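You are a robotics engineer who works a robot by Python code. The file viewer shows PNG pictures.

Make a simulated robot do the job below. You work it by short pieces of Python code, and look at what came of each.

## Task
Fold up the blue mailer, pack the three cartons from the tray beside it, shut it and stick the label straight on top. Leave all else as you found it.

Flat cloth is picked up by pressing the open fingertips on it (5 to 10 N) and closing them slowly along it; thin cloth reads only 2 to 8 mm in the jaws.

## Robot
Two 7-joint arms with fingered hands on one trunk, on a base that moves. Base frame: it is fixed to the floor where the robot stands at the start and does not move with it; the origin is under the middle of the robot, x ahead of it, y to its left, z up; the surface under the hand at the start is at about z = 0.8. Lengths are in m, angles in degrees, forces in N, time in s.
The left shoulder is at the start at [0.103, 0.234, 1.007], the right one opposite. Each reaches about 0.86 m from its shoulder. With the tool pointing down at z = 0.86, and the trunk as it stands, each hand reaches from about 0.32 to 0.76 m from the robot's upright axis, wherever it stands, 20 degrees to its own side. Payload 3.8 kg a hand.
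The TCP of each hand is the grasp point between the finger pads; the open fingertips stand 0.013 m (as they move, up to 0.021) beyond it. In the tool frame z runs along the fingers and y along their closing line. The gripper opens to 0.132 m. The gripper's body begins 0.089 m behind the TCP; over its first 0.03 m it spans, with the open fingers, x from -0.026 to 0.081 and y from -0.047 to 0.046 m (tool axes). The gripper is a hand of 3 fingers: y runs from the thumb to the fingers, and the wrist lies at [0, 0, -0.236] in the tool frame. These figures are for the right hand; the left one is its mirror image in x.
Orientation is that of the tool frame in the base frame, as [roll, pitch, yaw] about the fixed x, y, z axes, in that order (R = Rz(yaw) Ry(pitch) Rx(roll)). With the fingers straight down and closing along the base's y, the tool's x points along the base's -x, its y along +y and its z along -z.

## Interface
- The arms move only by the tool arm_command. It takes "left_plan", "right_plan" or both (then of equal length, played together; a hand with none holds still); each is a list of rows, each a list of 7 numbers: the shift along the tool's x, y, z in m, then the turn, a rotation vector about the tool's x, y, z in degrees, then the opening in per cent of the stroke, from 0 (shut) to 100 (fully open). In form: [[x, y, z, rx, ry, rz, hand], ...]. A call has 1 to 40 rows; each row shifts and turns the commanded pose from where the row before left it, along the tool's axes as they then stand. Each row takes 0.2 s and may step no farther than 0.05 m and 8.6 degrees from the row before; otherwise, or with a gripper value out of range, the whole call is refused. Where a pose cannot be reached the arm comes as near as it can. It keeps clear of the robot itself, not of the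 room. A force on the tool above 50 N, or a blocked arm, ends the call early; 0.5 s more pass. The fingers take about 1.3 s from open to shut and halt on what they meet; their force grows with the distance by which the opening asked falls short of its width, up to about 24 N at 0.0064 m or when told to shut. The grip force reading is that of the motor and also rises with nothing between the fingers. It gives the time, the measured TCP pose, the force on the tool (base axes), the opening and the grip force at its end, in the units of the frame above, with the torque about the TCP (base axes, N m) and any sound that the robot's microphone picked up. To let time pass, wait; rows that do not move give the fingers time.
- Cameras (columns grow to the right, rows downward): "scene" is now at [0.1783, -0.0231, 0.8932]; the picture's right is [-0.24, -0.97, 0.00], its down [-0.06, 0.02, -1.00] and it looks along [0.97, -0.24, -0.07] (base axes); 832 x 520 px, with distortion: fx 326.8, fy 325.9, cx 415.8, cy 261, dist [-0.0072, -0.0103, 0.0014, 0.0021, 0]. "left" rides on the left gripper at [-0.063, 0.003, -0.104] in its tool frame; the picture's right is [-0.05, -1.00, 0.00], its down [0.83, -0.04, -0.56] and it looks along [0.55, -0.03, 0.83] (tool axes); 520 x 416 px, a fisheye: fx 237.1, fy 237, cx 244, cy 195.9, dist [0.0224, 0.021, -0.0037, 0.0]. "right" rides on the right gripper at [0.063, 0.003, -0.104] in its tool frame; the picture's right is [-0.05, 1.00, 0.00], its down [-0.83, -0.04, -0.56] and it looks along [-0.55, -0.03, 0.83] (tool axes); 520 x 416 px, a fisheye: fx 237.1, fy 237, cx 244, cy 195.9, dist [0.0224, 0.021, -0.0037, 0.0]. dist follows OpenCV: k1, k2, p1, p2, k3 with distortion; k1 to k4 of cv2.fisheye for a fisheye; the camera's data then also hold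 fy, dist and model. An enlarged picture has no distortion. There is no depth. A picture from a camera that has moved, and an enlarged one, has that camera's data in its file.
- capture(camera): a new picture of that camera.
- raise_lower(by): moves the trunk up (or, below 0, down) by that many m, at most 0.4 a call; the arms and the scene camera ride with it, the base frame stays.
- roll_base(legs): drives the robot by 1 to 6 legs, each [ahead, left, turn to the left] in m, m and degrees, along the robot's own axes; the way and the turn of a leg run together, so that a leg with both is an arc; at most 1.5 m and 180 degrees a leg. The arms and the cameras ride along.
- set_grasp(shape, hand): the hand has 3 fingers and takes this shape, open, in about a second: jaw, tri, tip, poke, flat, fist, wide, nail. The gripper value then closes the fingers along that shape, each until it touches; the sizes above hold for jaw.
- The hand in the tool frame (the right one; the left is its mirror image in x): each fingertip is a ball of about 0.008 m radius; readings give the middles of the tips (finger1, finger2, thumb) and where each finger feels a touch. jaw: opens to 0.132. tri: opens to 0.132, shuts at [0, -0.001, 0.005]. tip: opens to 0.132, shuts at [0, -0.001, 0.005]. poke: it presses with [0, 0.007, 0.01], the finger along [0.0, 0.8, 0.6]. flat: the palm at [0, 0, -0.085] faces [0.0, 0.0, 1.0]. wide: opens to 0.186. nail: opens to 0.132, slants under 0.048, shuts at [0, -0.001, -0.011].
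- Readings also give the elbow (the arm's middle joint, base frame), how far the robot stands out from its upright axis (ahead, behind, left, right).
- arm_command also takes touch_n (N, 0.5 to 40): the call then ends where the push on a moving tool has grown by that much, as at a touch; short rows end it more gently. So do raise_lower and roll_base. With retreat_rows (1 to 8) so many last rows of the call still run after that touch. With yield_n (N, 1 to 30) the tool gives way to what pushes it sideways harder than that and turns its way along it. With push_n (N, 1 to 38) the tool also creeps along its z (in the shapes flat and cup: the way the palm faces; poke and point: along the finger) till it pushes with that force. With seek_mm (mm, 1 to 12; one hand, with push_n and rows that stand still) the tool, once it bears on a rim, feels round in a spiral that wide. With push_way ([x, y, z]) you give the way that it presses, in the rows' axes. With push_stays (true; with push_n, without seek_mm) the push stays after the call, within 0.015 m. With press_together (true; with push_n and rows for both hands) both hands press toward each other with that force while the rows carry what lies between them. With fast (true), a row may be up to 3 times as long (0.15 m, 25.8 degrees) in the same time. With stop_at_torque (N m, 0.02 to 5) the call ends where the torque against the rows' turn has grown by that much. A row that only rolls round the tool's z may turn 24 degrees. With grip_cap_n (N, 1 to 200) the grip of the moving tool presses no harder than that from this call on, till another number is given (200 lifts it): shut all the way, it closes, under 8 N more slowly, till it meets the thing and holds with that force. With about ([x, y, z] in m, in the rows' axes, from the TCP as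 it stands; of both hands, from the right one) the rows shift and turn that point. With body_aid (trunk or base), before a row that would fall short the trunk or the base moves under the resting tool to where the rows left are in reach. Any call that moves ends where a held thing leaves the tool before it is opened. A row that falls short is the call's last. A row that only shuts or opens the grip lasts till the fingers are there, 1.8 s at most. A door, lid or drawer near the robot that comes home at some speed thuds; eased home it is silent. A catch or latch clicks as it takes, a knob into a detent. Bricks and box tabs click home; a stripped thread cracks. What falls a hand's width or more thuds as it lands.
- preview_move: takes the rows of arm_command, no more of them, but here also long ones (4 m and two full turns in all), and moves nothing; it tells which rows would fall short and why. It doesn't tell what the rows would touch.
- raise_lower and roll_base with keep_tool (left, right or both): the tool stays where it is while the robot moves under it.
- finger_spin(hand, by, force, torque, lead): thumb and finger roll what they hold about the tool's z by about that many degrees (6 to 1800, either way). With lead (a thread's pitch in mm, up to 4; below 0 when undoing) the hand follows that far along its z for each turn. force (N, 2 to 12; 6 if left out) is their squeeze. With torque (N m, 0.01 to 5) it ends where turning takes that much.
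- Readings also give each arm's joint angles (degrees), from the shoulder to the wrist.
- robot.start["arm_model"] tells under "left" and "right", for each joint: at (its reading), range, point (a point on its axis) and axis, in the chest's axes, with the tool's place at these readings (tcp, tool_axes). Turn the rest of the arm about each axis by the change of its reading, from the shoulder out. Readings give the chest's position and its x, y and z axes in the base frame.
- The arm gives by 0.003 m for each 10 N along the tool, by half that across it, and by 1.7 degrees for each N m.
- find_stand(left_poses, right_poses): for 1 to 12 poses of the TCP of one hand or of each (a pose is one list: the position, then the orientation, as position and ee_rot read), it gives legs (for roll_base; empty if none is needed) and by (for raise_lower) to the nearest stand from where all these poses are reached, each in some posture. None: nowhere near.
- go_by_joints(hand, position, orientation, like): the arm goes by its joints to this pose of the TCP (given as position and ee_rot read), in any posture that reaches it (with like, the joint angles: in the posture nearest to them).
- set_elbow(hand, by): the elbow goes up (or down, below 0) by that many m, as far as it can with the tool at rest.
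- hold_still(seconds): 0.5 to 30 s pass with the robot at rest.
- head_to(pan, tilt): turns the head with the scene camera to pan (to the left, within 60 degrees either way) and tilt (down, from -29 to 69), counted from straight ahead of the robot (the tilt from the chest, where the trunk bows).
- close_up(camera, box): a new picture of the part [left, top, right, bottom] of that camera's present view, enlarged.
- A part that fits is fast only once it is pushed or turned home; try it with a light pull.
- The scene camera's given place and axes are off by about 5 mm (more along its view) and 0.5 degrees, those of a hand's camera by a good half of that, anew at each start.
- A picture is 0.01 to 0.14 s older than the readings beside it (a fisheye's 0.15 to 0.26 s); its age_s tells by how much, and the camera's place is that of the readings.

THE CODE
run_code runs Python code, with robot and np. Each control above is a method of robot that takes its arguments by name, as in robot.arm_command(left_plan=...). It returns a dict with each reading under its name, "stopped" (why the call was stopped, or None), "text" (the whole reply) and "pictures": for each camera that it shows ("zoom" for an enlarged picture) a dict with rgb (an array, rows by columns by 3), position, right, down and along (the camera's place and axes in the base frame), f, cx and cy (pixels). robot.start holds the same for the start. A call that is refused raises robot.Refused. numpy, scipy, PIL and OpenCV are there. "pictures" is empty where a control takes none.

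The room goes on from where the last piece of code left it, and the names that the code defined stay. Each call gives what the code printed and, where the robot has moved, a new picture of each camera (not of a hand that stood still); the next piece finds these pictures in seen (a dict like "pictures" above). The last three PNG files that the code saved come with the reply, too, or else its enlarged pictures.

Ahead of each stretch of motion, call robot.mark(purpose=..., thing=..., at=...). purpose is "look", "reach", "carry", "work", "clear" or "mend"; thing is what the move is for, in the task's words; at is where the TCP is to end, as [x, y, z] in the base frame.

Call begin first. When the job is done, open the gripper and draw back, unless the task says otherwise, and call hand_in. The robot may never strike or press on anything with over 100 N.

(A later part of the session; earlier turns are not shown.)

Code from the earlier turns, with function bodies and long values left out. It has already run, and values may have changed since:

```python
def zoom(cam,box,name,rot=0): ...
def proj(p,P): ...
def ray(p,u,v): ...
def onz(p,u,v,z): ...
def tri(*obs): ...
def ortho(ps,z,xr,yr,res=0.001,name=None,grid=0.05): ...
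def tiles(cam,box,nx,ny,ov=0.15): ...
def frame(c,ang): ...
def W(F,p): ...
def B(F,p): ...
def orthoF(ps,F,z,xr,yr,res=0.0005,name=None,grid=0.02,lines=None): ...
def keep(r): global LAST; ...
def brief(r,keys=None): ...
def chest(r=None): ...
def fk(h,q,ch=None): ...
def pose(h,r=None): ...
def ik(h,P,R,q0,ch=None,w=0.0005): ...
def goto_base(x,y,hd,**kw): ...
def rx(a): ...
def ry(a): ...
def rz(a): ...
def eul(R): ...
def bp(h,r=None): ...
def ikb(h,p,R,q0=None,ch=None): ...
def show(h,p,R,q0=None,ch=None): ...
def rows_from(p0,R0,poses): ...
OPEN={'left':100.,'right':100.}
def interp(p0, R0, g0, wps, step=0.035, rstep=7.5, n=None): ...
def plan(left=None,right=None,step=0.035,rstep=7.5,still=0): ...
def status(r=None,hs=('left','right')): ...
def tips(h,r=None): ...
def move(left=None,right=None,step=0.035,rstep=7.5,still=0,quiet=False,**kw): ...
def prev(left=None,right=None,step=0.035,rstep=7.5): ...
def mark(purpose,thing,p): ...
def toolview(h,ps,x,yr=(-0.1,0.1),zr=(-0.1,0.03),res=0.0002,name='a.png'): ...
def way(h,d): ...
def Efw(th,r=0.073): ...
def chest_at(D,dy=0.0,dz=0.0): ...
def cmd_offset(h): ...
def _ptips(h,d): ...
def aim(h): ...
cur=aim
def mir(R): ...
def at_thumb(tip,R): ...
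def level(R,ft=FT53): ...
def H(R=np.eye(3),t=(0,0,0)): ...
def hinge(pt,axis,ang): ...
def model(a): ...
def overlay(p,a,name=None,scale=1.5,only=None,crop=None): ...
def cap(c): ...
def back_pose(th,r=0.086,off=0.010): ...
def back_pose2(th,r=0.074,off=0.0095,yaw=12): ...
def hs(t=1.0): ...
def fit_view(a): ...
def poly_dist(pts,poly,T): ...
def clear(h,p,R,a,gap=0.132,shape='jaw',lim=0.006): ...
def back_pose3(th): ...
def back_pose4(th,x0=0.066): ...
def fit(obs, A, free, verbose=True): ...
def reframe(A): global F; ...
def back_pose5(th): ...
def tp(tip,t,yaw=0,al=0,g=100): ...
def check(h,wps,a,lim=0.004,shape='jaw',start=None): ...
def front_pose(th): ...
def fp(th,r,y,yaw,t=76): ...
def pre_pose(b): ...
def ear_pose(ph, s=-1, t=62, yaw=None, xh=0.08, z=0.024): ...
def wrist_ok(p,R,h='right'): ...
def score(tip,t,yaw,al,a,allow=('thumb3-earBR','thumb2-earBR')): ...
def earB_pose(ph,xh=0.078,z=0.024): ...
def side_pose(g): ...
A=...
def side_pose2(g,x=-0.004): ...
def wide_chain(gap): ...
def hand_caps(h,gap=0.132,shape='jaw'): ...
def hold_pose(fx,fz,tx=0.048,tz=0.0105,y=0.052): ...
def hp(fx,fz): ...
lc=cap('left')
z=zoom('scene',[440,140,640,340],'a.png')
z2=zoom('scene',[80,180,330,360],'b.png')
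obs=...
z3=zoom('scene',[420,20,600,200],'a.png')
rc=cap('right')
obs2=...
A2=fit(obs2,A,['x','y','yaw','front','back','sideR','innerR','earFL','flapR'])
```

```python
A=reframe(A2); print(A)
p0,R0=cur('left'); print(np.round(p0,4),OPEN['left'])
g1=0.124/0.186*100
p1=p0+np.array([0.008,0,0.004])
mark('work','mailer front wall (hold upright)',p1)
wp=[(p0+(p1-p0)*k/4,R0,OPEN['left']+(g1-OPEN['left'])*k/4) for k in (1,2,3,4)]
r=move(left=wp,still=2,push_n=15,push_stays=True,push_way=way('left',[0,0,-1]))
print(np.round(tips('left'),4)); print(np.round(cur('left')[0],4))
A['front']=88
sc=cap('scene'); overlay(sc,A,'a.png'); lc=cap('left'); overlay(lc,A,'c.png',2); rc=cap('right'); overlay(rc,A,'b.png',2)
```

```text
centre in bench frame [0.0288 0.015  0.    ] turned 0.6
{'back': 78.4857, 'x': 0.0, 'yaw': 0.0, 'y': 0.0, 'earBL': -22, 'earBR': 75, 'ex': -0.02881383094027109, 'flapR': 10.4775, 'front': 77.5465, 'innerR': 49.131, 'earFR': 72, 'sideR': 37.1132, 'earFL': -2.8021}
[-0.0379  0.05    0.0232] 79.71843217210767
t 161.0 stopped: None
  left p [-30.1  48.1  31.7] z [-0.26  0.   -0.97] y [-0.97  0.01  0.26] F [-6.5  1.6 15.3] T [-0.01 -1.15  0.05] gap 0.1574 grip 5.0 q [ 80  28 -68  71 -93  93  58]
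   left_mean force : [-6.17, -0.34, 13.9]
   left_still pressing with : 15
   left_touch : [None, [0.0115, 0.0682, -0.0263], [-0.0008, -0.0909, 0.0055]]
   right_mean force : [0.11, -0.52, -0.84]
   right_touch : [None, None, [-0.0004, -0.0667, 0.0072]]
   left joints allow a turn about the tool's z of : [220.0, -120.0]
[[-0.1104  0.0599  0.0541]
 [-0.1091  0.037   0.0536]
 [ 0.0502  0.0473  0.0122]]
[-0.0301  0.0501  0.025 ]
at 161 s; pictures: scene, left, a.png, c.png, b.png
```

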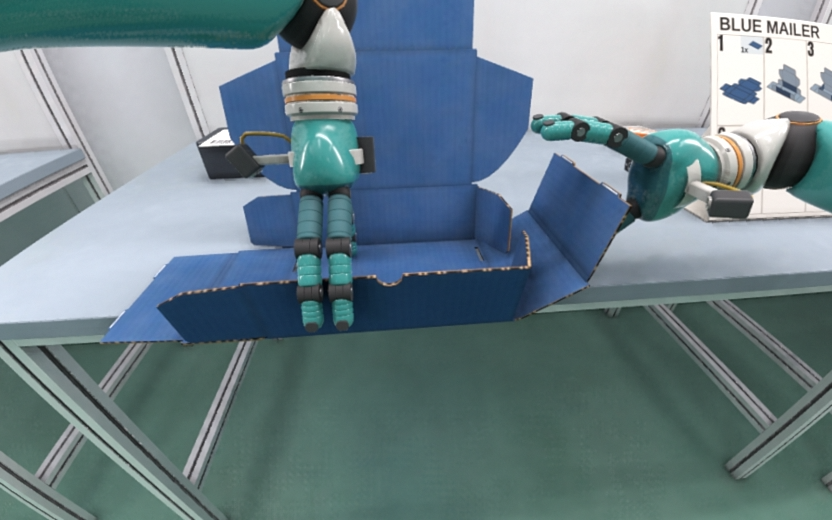

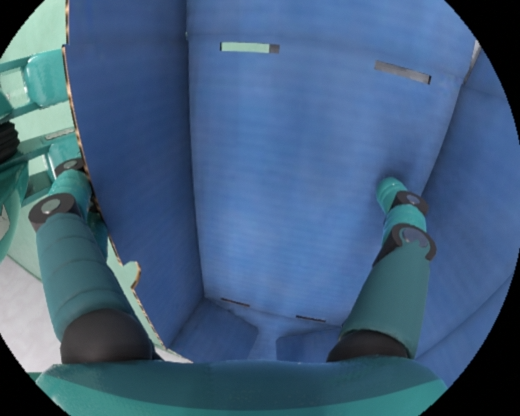

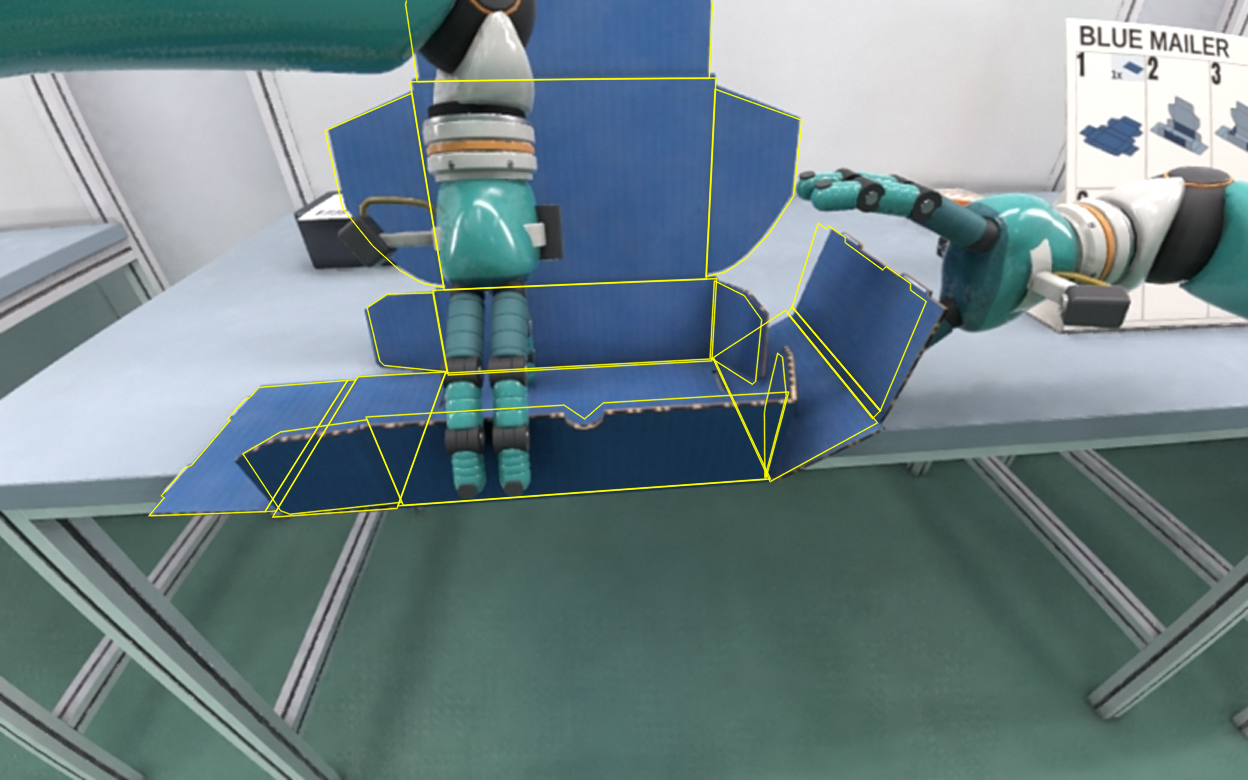

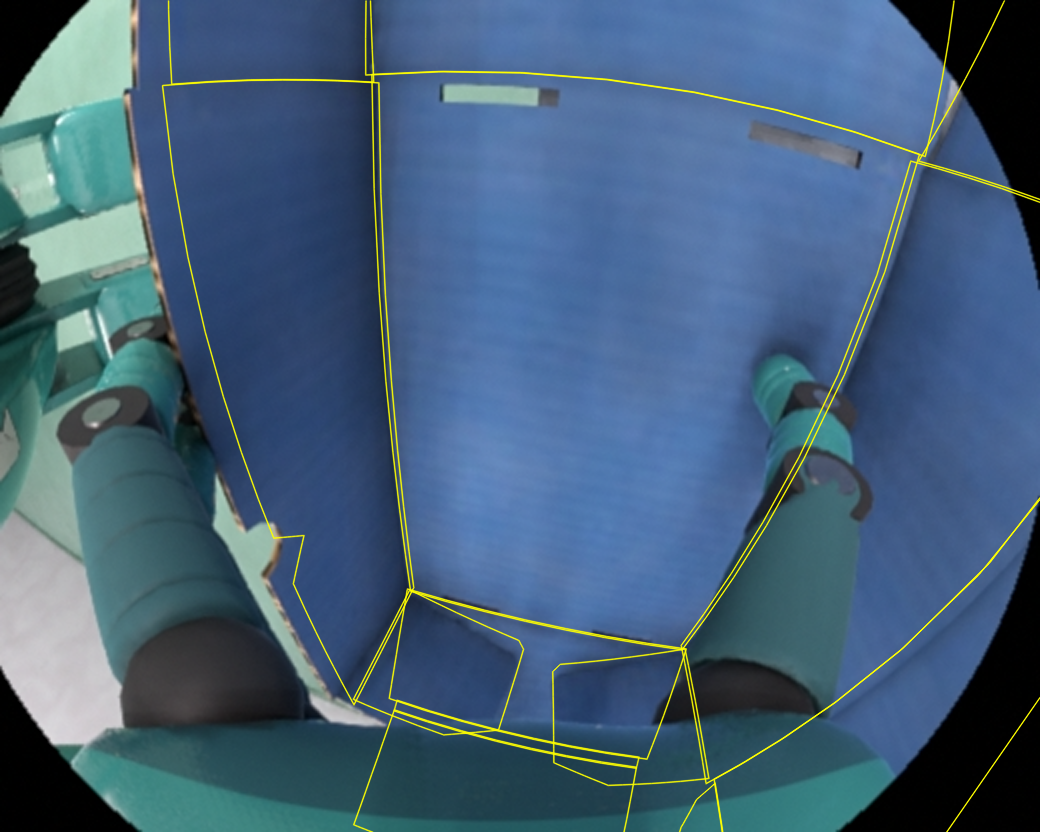

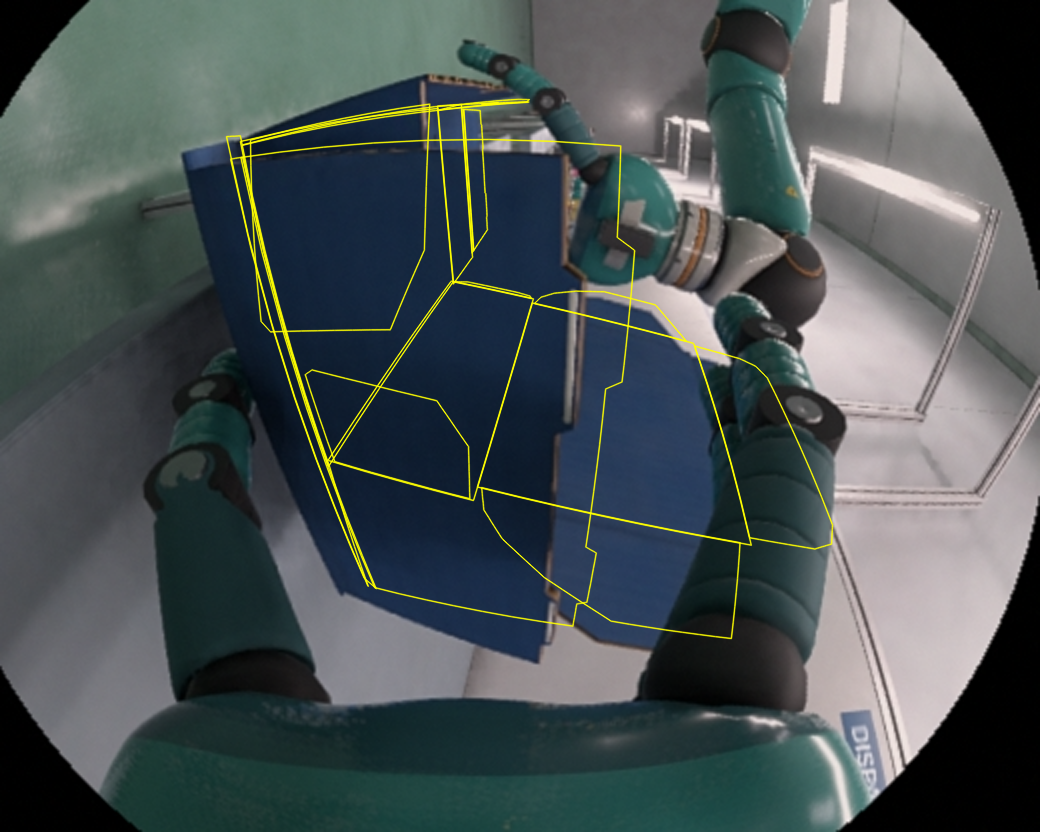

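```python
p0,R0=cur('left')
p1=p0+np.array([0.004,0,0.002])
mark('work','mailer front wall (hold upright)',p1)
OPEN['left']=0.157/0.186*100
wp=[(p0+(p1-p0)*k/4,R0,(0.157-0.004*k)/0.186*100) for k in (1,2,3,4)]
r=move(left=wp,still=3,push_n=15,push_stays=True,push_way=way('left',[0,0,-1]),grip_cap_n=18)
print(np.round(tips('left'),4)); print(np.round(cur('left')[0],4))
sc=cap('scene'); overlay(sc,A,'a.png'); lc=cap('left'); overlay(lc,A,'c.png',2); rc=cap('right'); overlay(rc,A,'b.png',2)
```

```text
t 162.8 stopped: None
  left p [-25.4  48.4  32.4] z [-0.26  0.   -0.97] y [-0.97  0.01  0.26] F [-6.3  0.8 14. ] T [-0.03 -1.12 -0.05] gap 0.1572 grip 5.1 q [ 80  27 -68  69 -93  93  57]
   left_mean force : [-5.57, -0.05, 14.49]
   left_still pressing with : 15
   left_touch : [None, [0.0119, 0.0681, -0.0271], [-0.0013, -0.0915, 0.0047]]
   right_mean force : [0.41, -0.19, -0.64]
   right_touch : [None, None, [0.0002, -0.0666, 0.0072]]
   left joints allow a turn about the tool's z of : [220.0, -120.0]
[[-0.1057  0.0603  0.0548]
 [-0.1057  0.0374  0.0545]
 [ 0.0549  0.0474  0.0129]]
[-0.0262  0.0501  0.025 ]
at 163 s; pictures: scene, left, a.png, c.png, b.png
```

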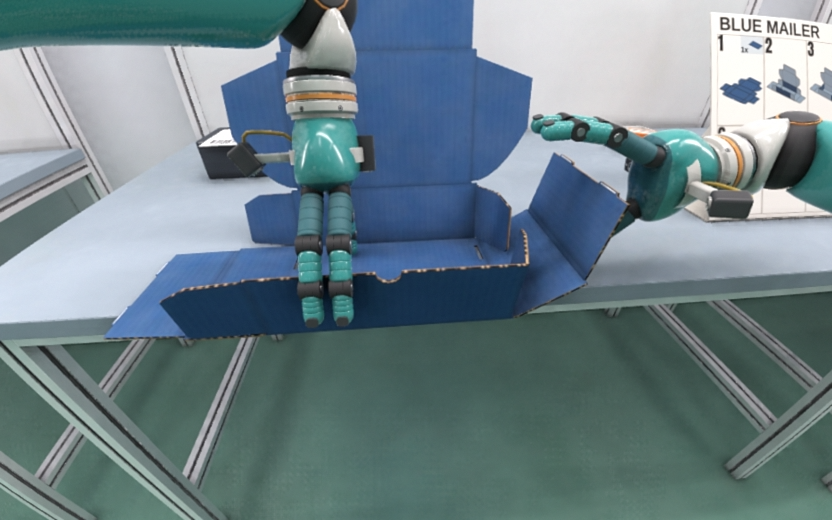

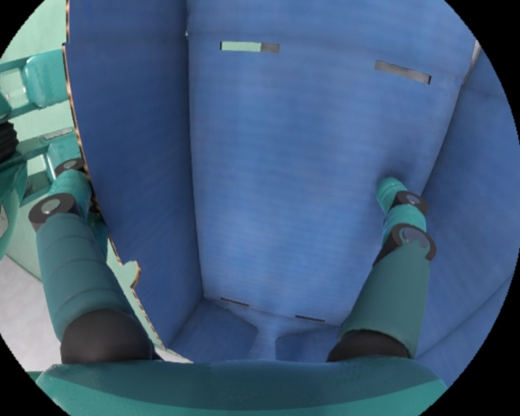

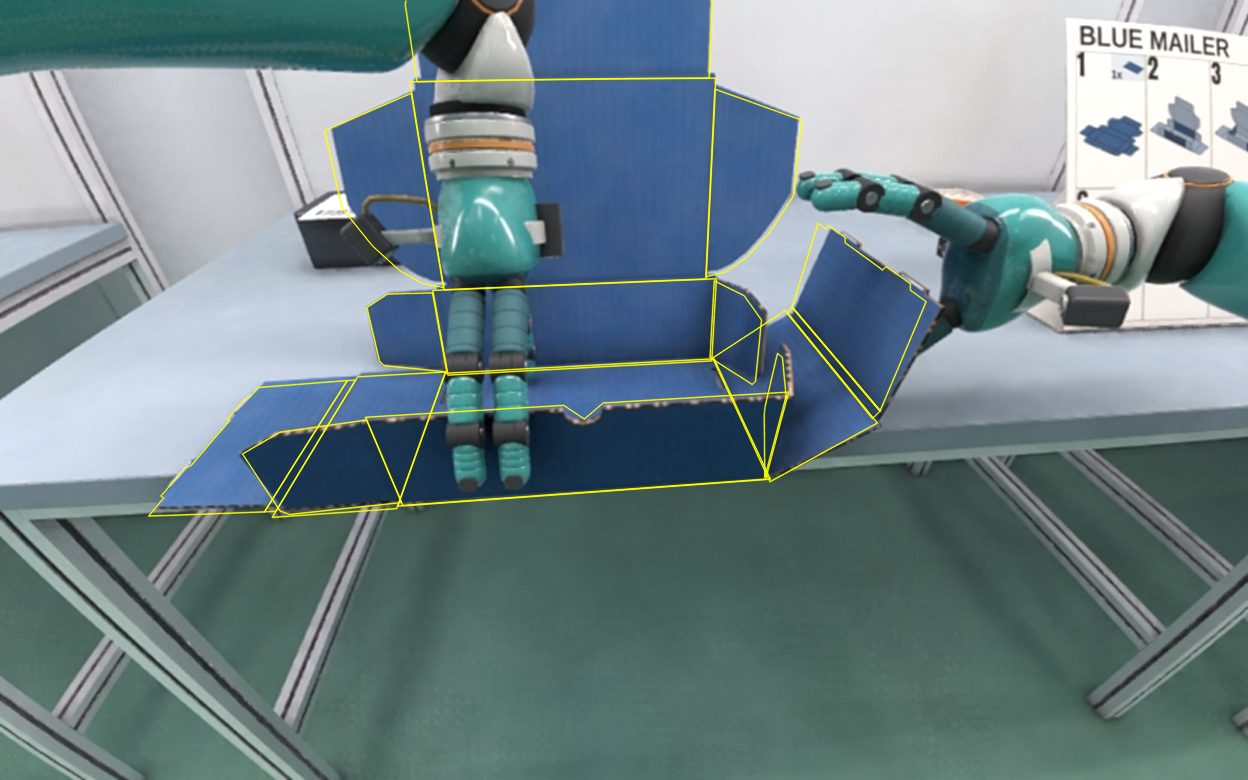

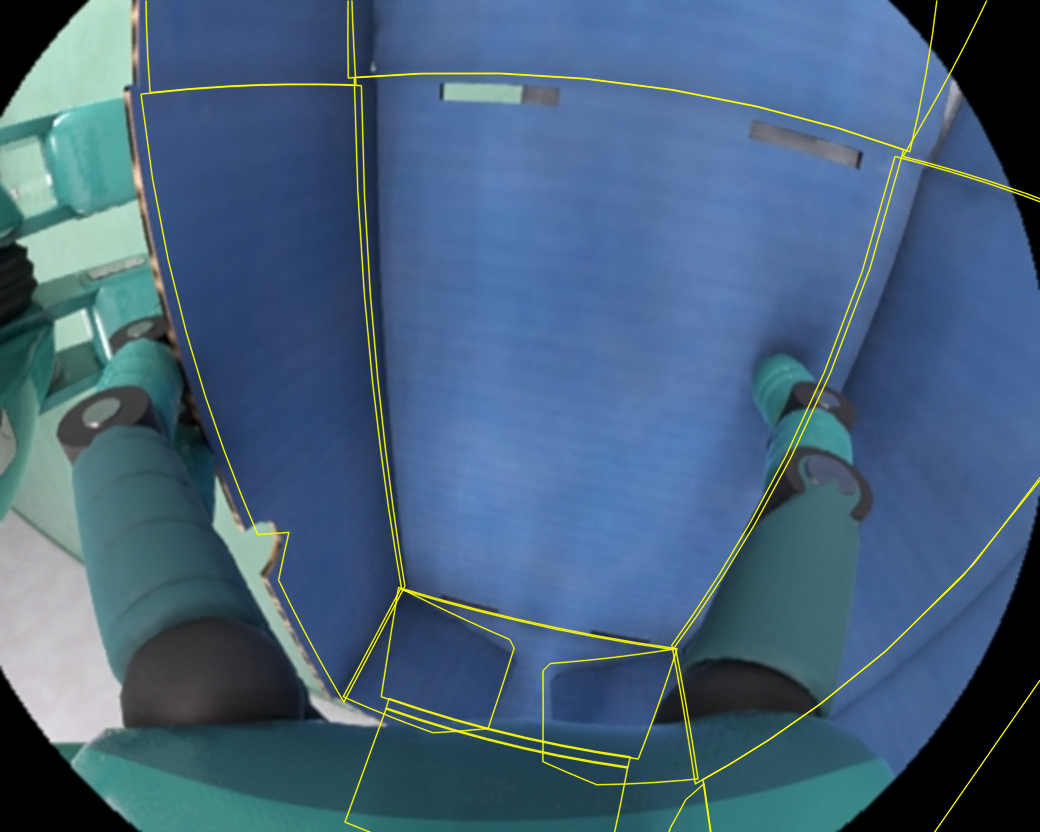

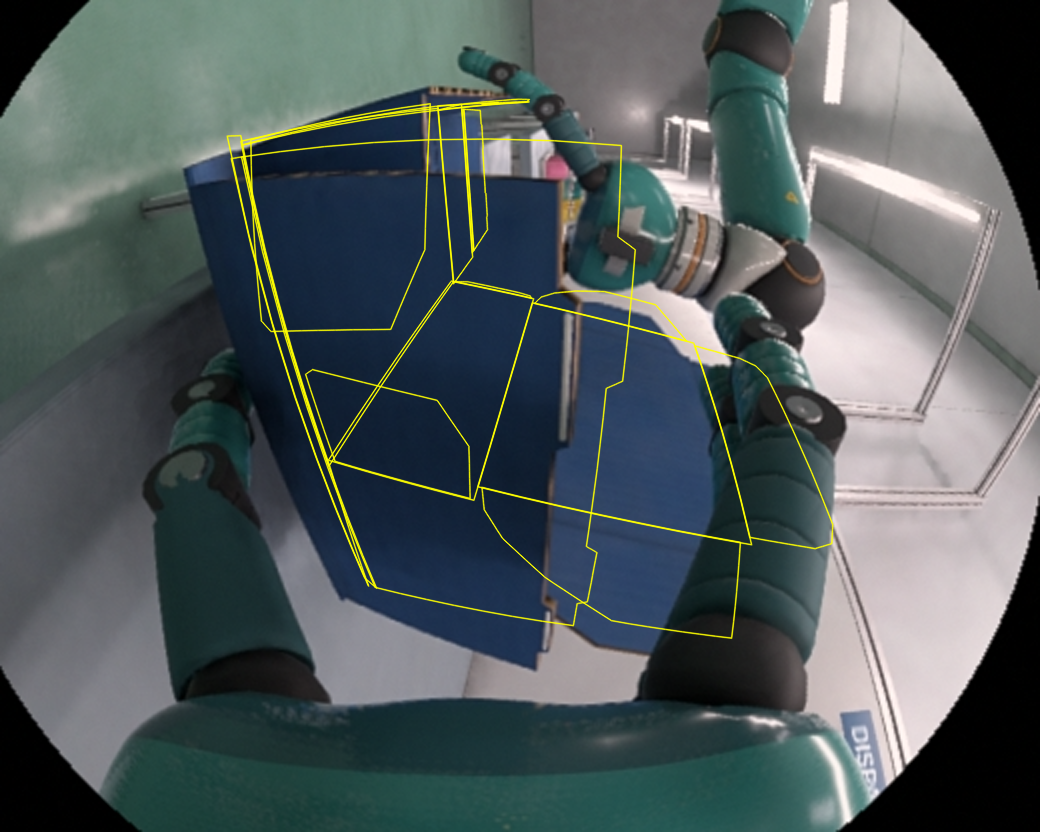

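```python
A=reframe(dict(A,x=0.0055,front=81,sideR=31))
p0,R0=cur('left'); 
p1=p0+np.array([0.003,0,0.006])
mark('work','mailer front wall (hold upright)',p1)
g1=0.139/0.186*100
wp=[(p0+[-0.001,0,0.003],R0,g1),(p0+[0.001,0,0.005],R0,g1),(p1,R0,g1)]
r=move(left=wp,still=4,push_n=5,push_stays=True,push_way=way('left',[0,0,-1]))
print(np.round(tips('left'),4)); print(np.round(cur('left')[0],4))
A['front']=88
sc=cap('scene'); overlay(sc,A,'a.png'); lc=cap('left'); overlay(lc,A,'c.png',2); rc=cap('right'); overlay(rc,A,'b.png',2)
```

```text
centre in bench frame [0.0343 0.0151 0.    ] turned 0.6
t 164.7 stopped: None
  left p [-29.3  48.1  35.1] z [-0.28  0.   -0.96] y [-0.96  0.01  0.28] F [-2.6  0.5  6.5] T [-0.01 -0.48  0.04] gap 0.151 grip 5.1 q [ 81  26 -68  67 -92  95  56]
   left_mean force : [-1.5, -0.09, 5.47]
   left_still pressing with : 5
   left_touch : [[-0.0108, 0.0678, -0.0232], [0.0119, 0.0685, -0.0226], [-0.0003, -0.0909, 0.0063]]
   right_mean force : [-0.05, -0.14, -0.3]
   right_touch : [None, None, [0.0004, -0.0662, 0.0067]]
   left joints allow a turn about the tool's z of : [220.0, -120.0]
[[-0.1066  0.0609  0.0573]
 [-0.1067  0.0369  0.057 ]
 [ 0.0501  0.0475  0.0132]]
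[-0.0291  0.0496  0.0318]
at 165 s; pictures: scene, left, a.png, c.png, b.png
```

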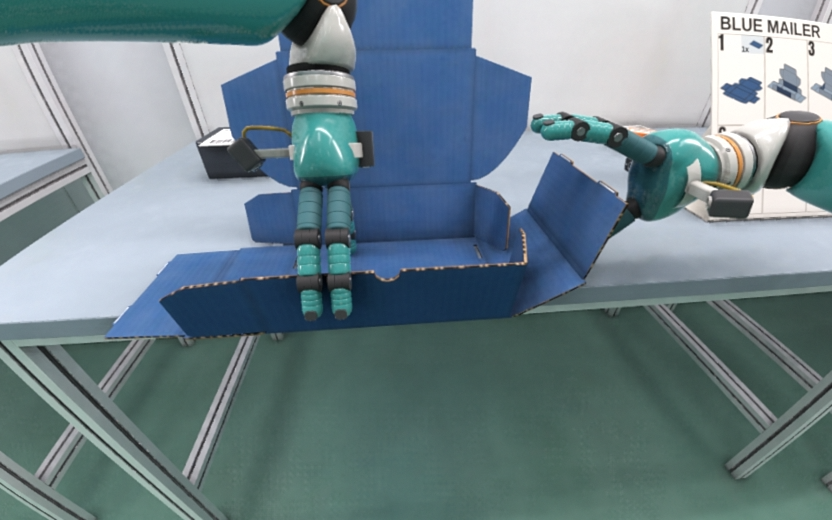

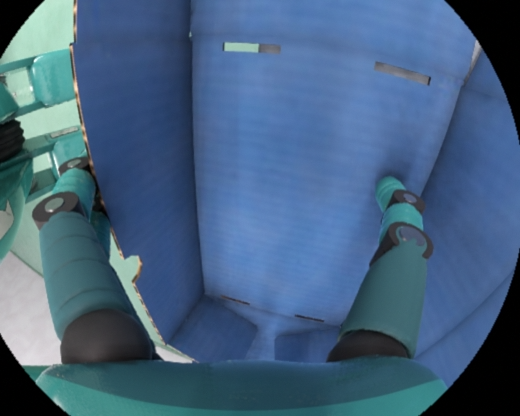

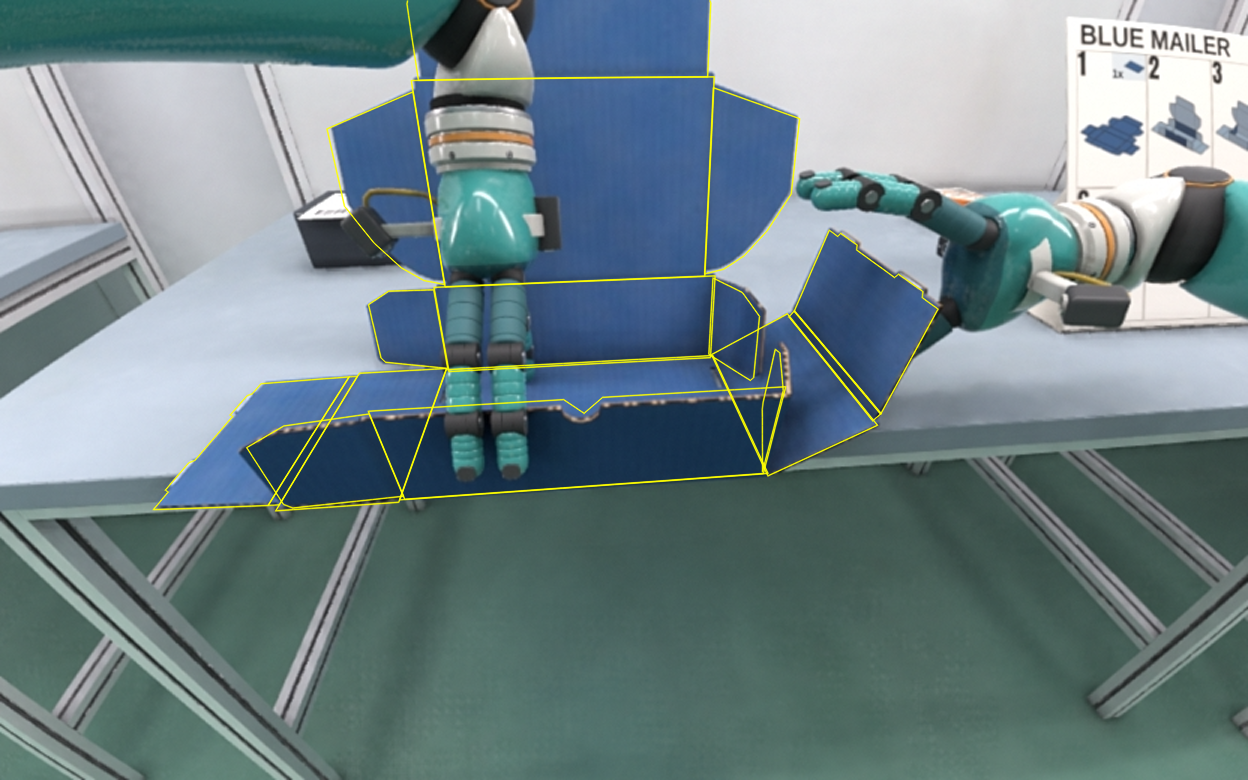

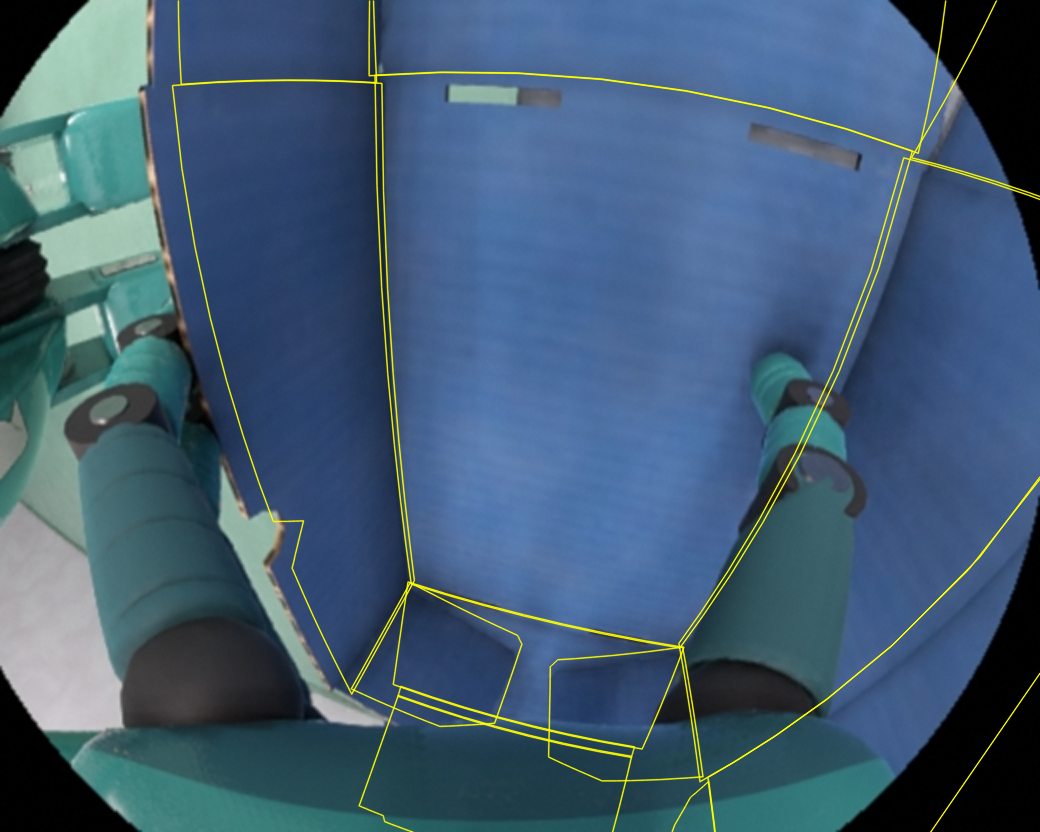

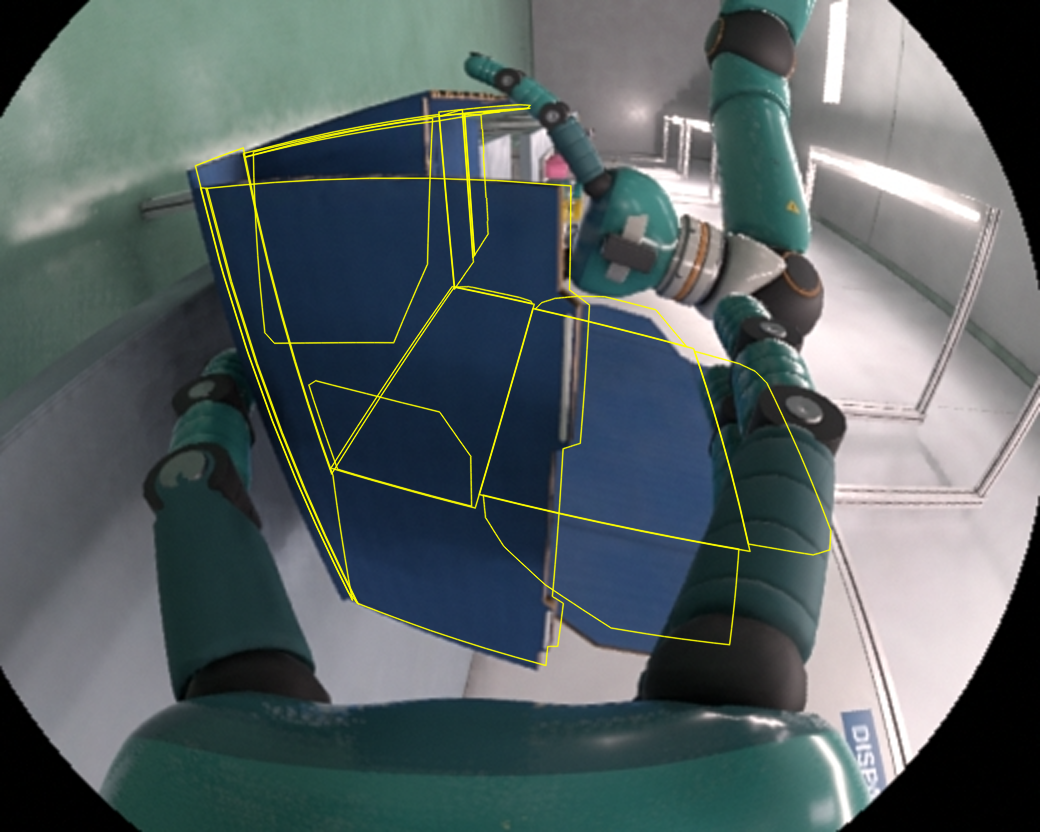

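```python
A['front']=82
mark('work','mailer floor (hold down)',cur('left')[0])
r=move(left=[(None,None,None)],still=3,push_n=16,push_stays=True,push_way=way('left',[0,0,-1]))
print(np.round(tips('right'),4))
wp=[side_pose2(g,x=np.interp(g,[32,80],[-0.014,0.002])) for g in (40,50,60,70,80,88)]
for w,g in zip(wp,(40,50,60,70,80,88)): print(g,clear('right',w[0],w[1],dict(A,sideR=g)))
mark('work','mailer right side wall (fold up)',wp[-1][0])
r=move(right=wp,still=2,step=0.012)
print(np.round(tips('right'),4)); print(np.round(tips('left'),4))
A.update(sideR=87,earFR=88,earBR=88)
sc=cap('scene'); overlay(sc,A,'a.png'); lc=cap('left'); overlay(lc,A,'c.png',2); rc=cap('right'); overlay(rc,A,'b.png',2)
```

```text
t 165.7 stopped: None
  left p [-27.5  49.4  32.6] z [-0.27  0.   -0.96] y [-0.96  0.01  0.27] F [-4.4  2.  16. ] T [-0.03 -0.75  0.07] gap 0.1515 grip 4.9 q [ 80  26 -68  67 -92  94  56]
   left_mean force : [-3.97, 0.99, 13.13]
   left_still pressing with : 16
   left_touch : [[-0.0113, 0.0677, -0.0238], [0.011, 0.0678, -0.0244], [0.0003, -0.0897, 0.0065]]
   right_mean force : [0.14, -0.26, -0.04]
   left joints allow a turn about the tool's z of : [220.0, -120.0]
[[-0.03   -0.1425  0.1659]
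 [-0.0058 -0.1442  0.1654]
 [-0.0186 -0.1729  0.0204]]
40 {'thumb2-sideR': 4, 'thumb2-stripR': 4, 'thumb3-sideR': 0, 'thumb3-stripR': 5}
50 {'thumb3-sideR': -1}
60 {'thumb3-sideR': -1}
70 {'thumb3-sideR': -1}
80 {'thumb3-earBR': 6, 'thumb3-sideR': -1}
88 {'thumb3-sideR': -1}
t 167.8 stopped: None
  right p [   2.2 -111.9  125.2] z [ 0.01  0.95 -0.31] y [0.   0.31 0.95] F [-0.7 -2.4 -2.1] T [-0.18  0.07  0.01] gap 0.132 grip 0.1 q [ 42  41 -20  78 117 -75 -77]
   left_mean force : [-3.3, 1.37, 15.39]
   left_still pressing with : 16
   left_touch : [[-0.011, 0.0684, -0.024], [0.0123, 0.0678, -0.0252], [0.0, -0.0904, 0.0069]]
   right_mean force : [-0.27, -2.47, -1.14]
   right_touch : [None, None, [-0.0004, -0.0729, 0.0105]]
   right joints allow a turn about the tool's z of : [270.0, -100.0]
[[-0.0097 -0.0836  0.1936]
 [ 0.0145 -0.0853  0.1933]
 [ 0.0021 -0.1315  0.0511]]
[[-0.1057  0.0617  0.0549]
 [-0.1068  0.0377  0.0534]
 [ 0.0521  0.0481  0.0098]]
at 168 s; pictures: scene, right, a.png, c.png, b.png
```

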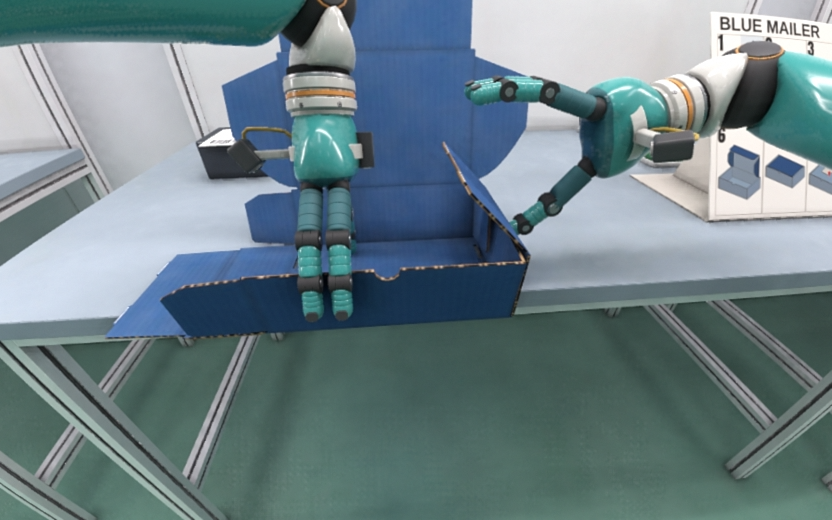

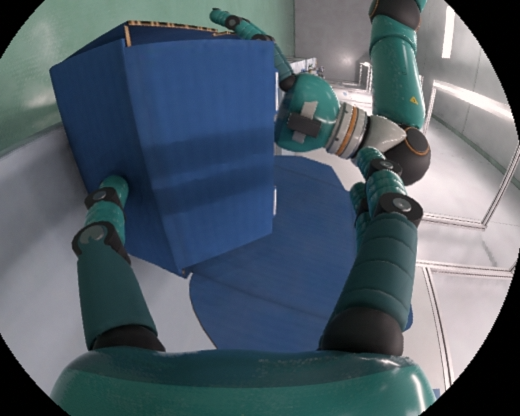

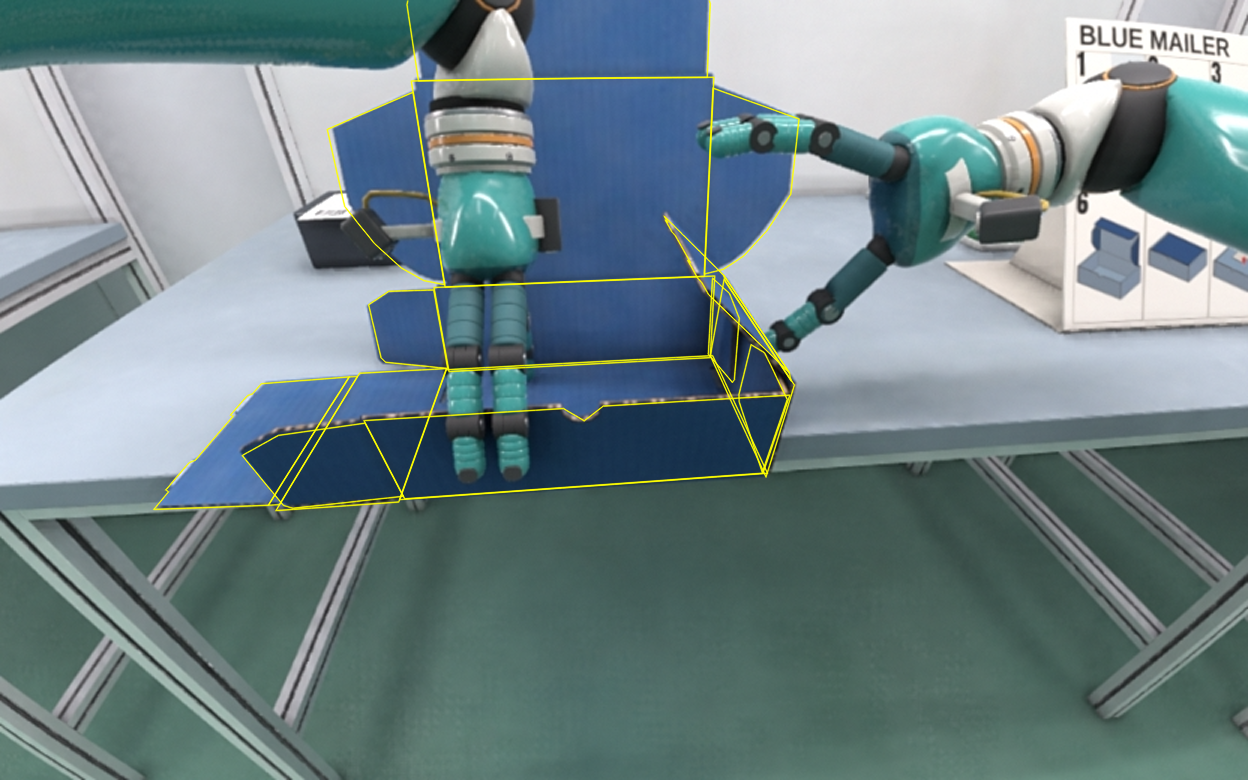

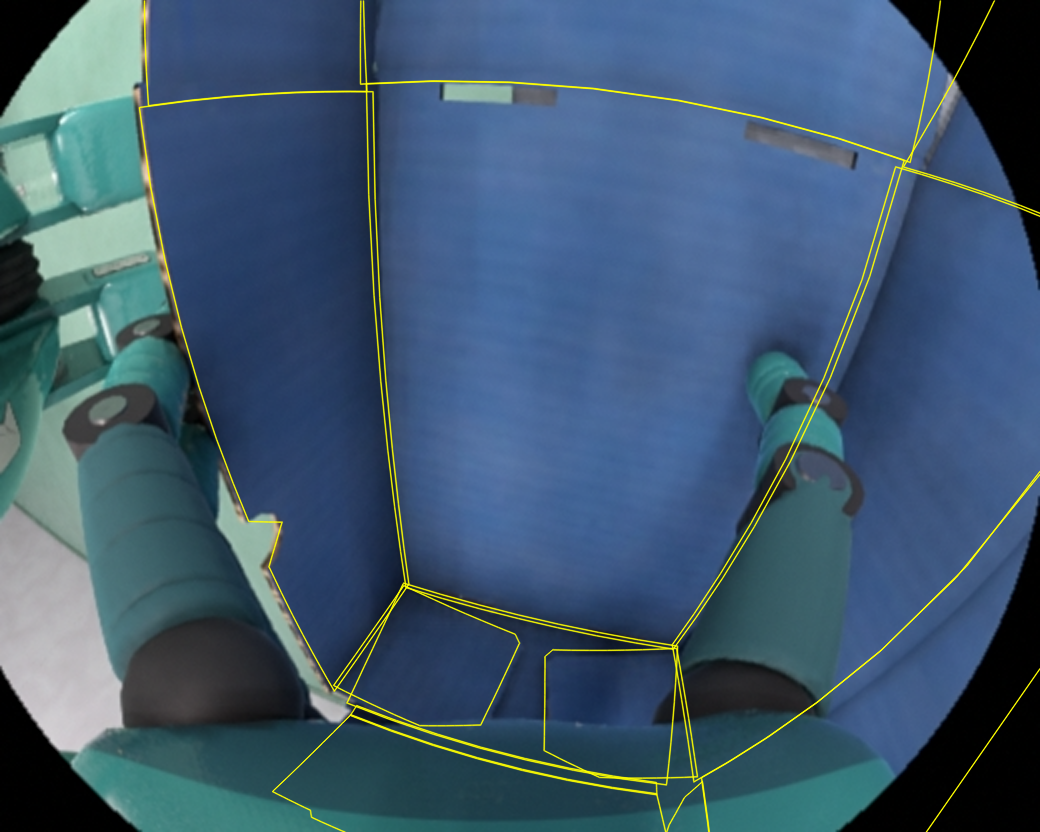

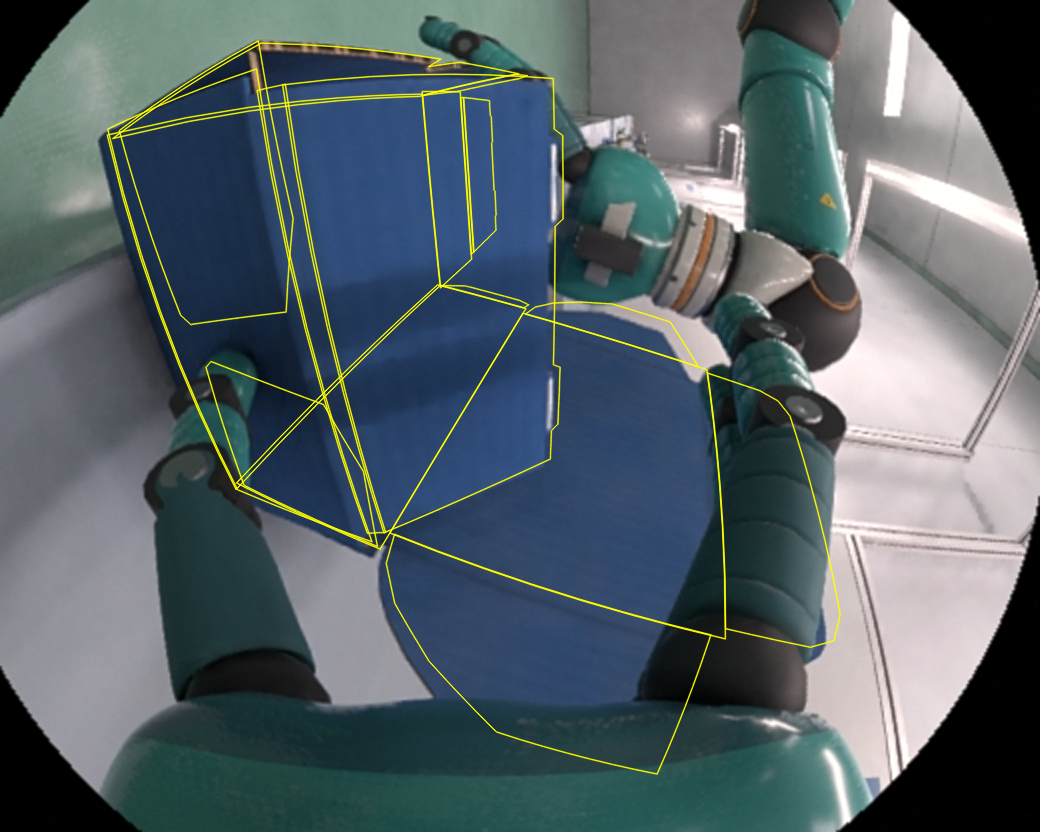

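```python
p0,R0=cur('left'); Tt=np.array([0.052,0.048,0.003])
wp=[(Tt+ry(-d)@(p0-Tt),ry(-d)@R0,None) for d in (2,4,6,8)]
mark('work','mailer front wall (hold upright)',wp[-1][0])
r=move(left=wp,still=2,push_n=16,push_stays=True,push_way=way('left',[0,0,-1]))
print(np.round(tips('left'),4))
p,R=bp('left'); 
for t in r.get('left_touch',[]):
    if t: print(np.round(p+R@np.array(t),4))
A['front']=88
sc=cap('scene'); overlay(sc,A,'a.png'); lc=cap('left'); overlay(lc,A,'c.png',2); rc=cap('right'); overlay(rc,A,'b.png',2)
```

```text
t 169.4 stopped: None
  left p [-30.2  48.8  22.2] z [-0.14  0.   -0.99] y [-0.99  0.    0.14] F [-3.4  1.1 14.9] T [-0.02 -0.51  0.17] gap 0.1509 grip 4.7 q [ 79  30 -69  78 -99  89  62]
   left_mean force : [-2.47, 0.41, 12.34]
   left_still pressing with : 16
   left_touch : [[-0.0115, 0.0573, -0.0456], [0.0115, 0.0585, -0.0463], [-0.0012, -0.0888, 0.0067]]
   right_mean force : [0.47, -2.58, -1.68]
   right_touch : [None, None, [-0.0006, -0.0723, 0.0115]]
   left joints allow a turn about the tool's z of : [230.0, -110.0]
[[-0.1106  0.0612  0.0332]
 [-0.1083  0.0366  0.0317]
 [ 0.0506  0.0491  0.0113]]
[-0.0804  0.0605  0.0755]
[-0.0815  0.0375  0.0764]
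[0.0567 0.0497 0.0029]
at 169 s; pictures: scene, left, a.png, c.png, b.png
```

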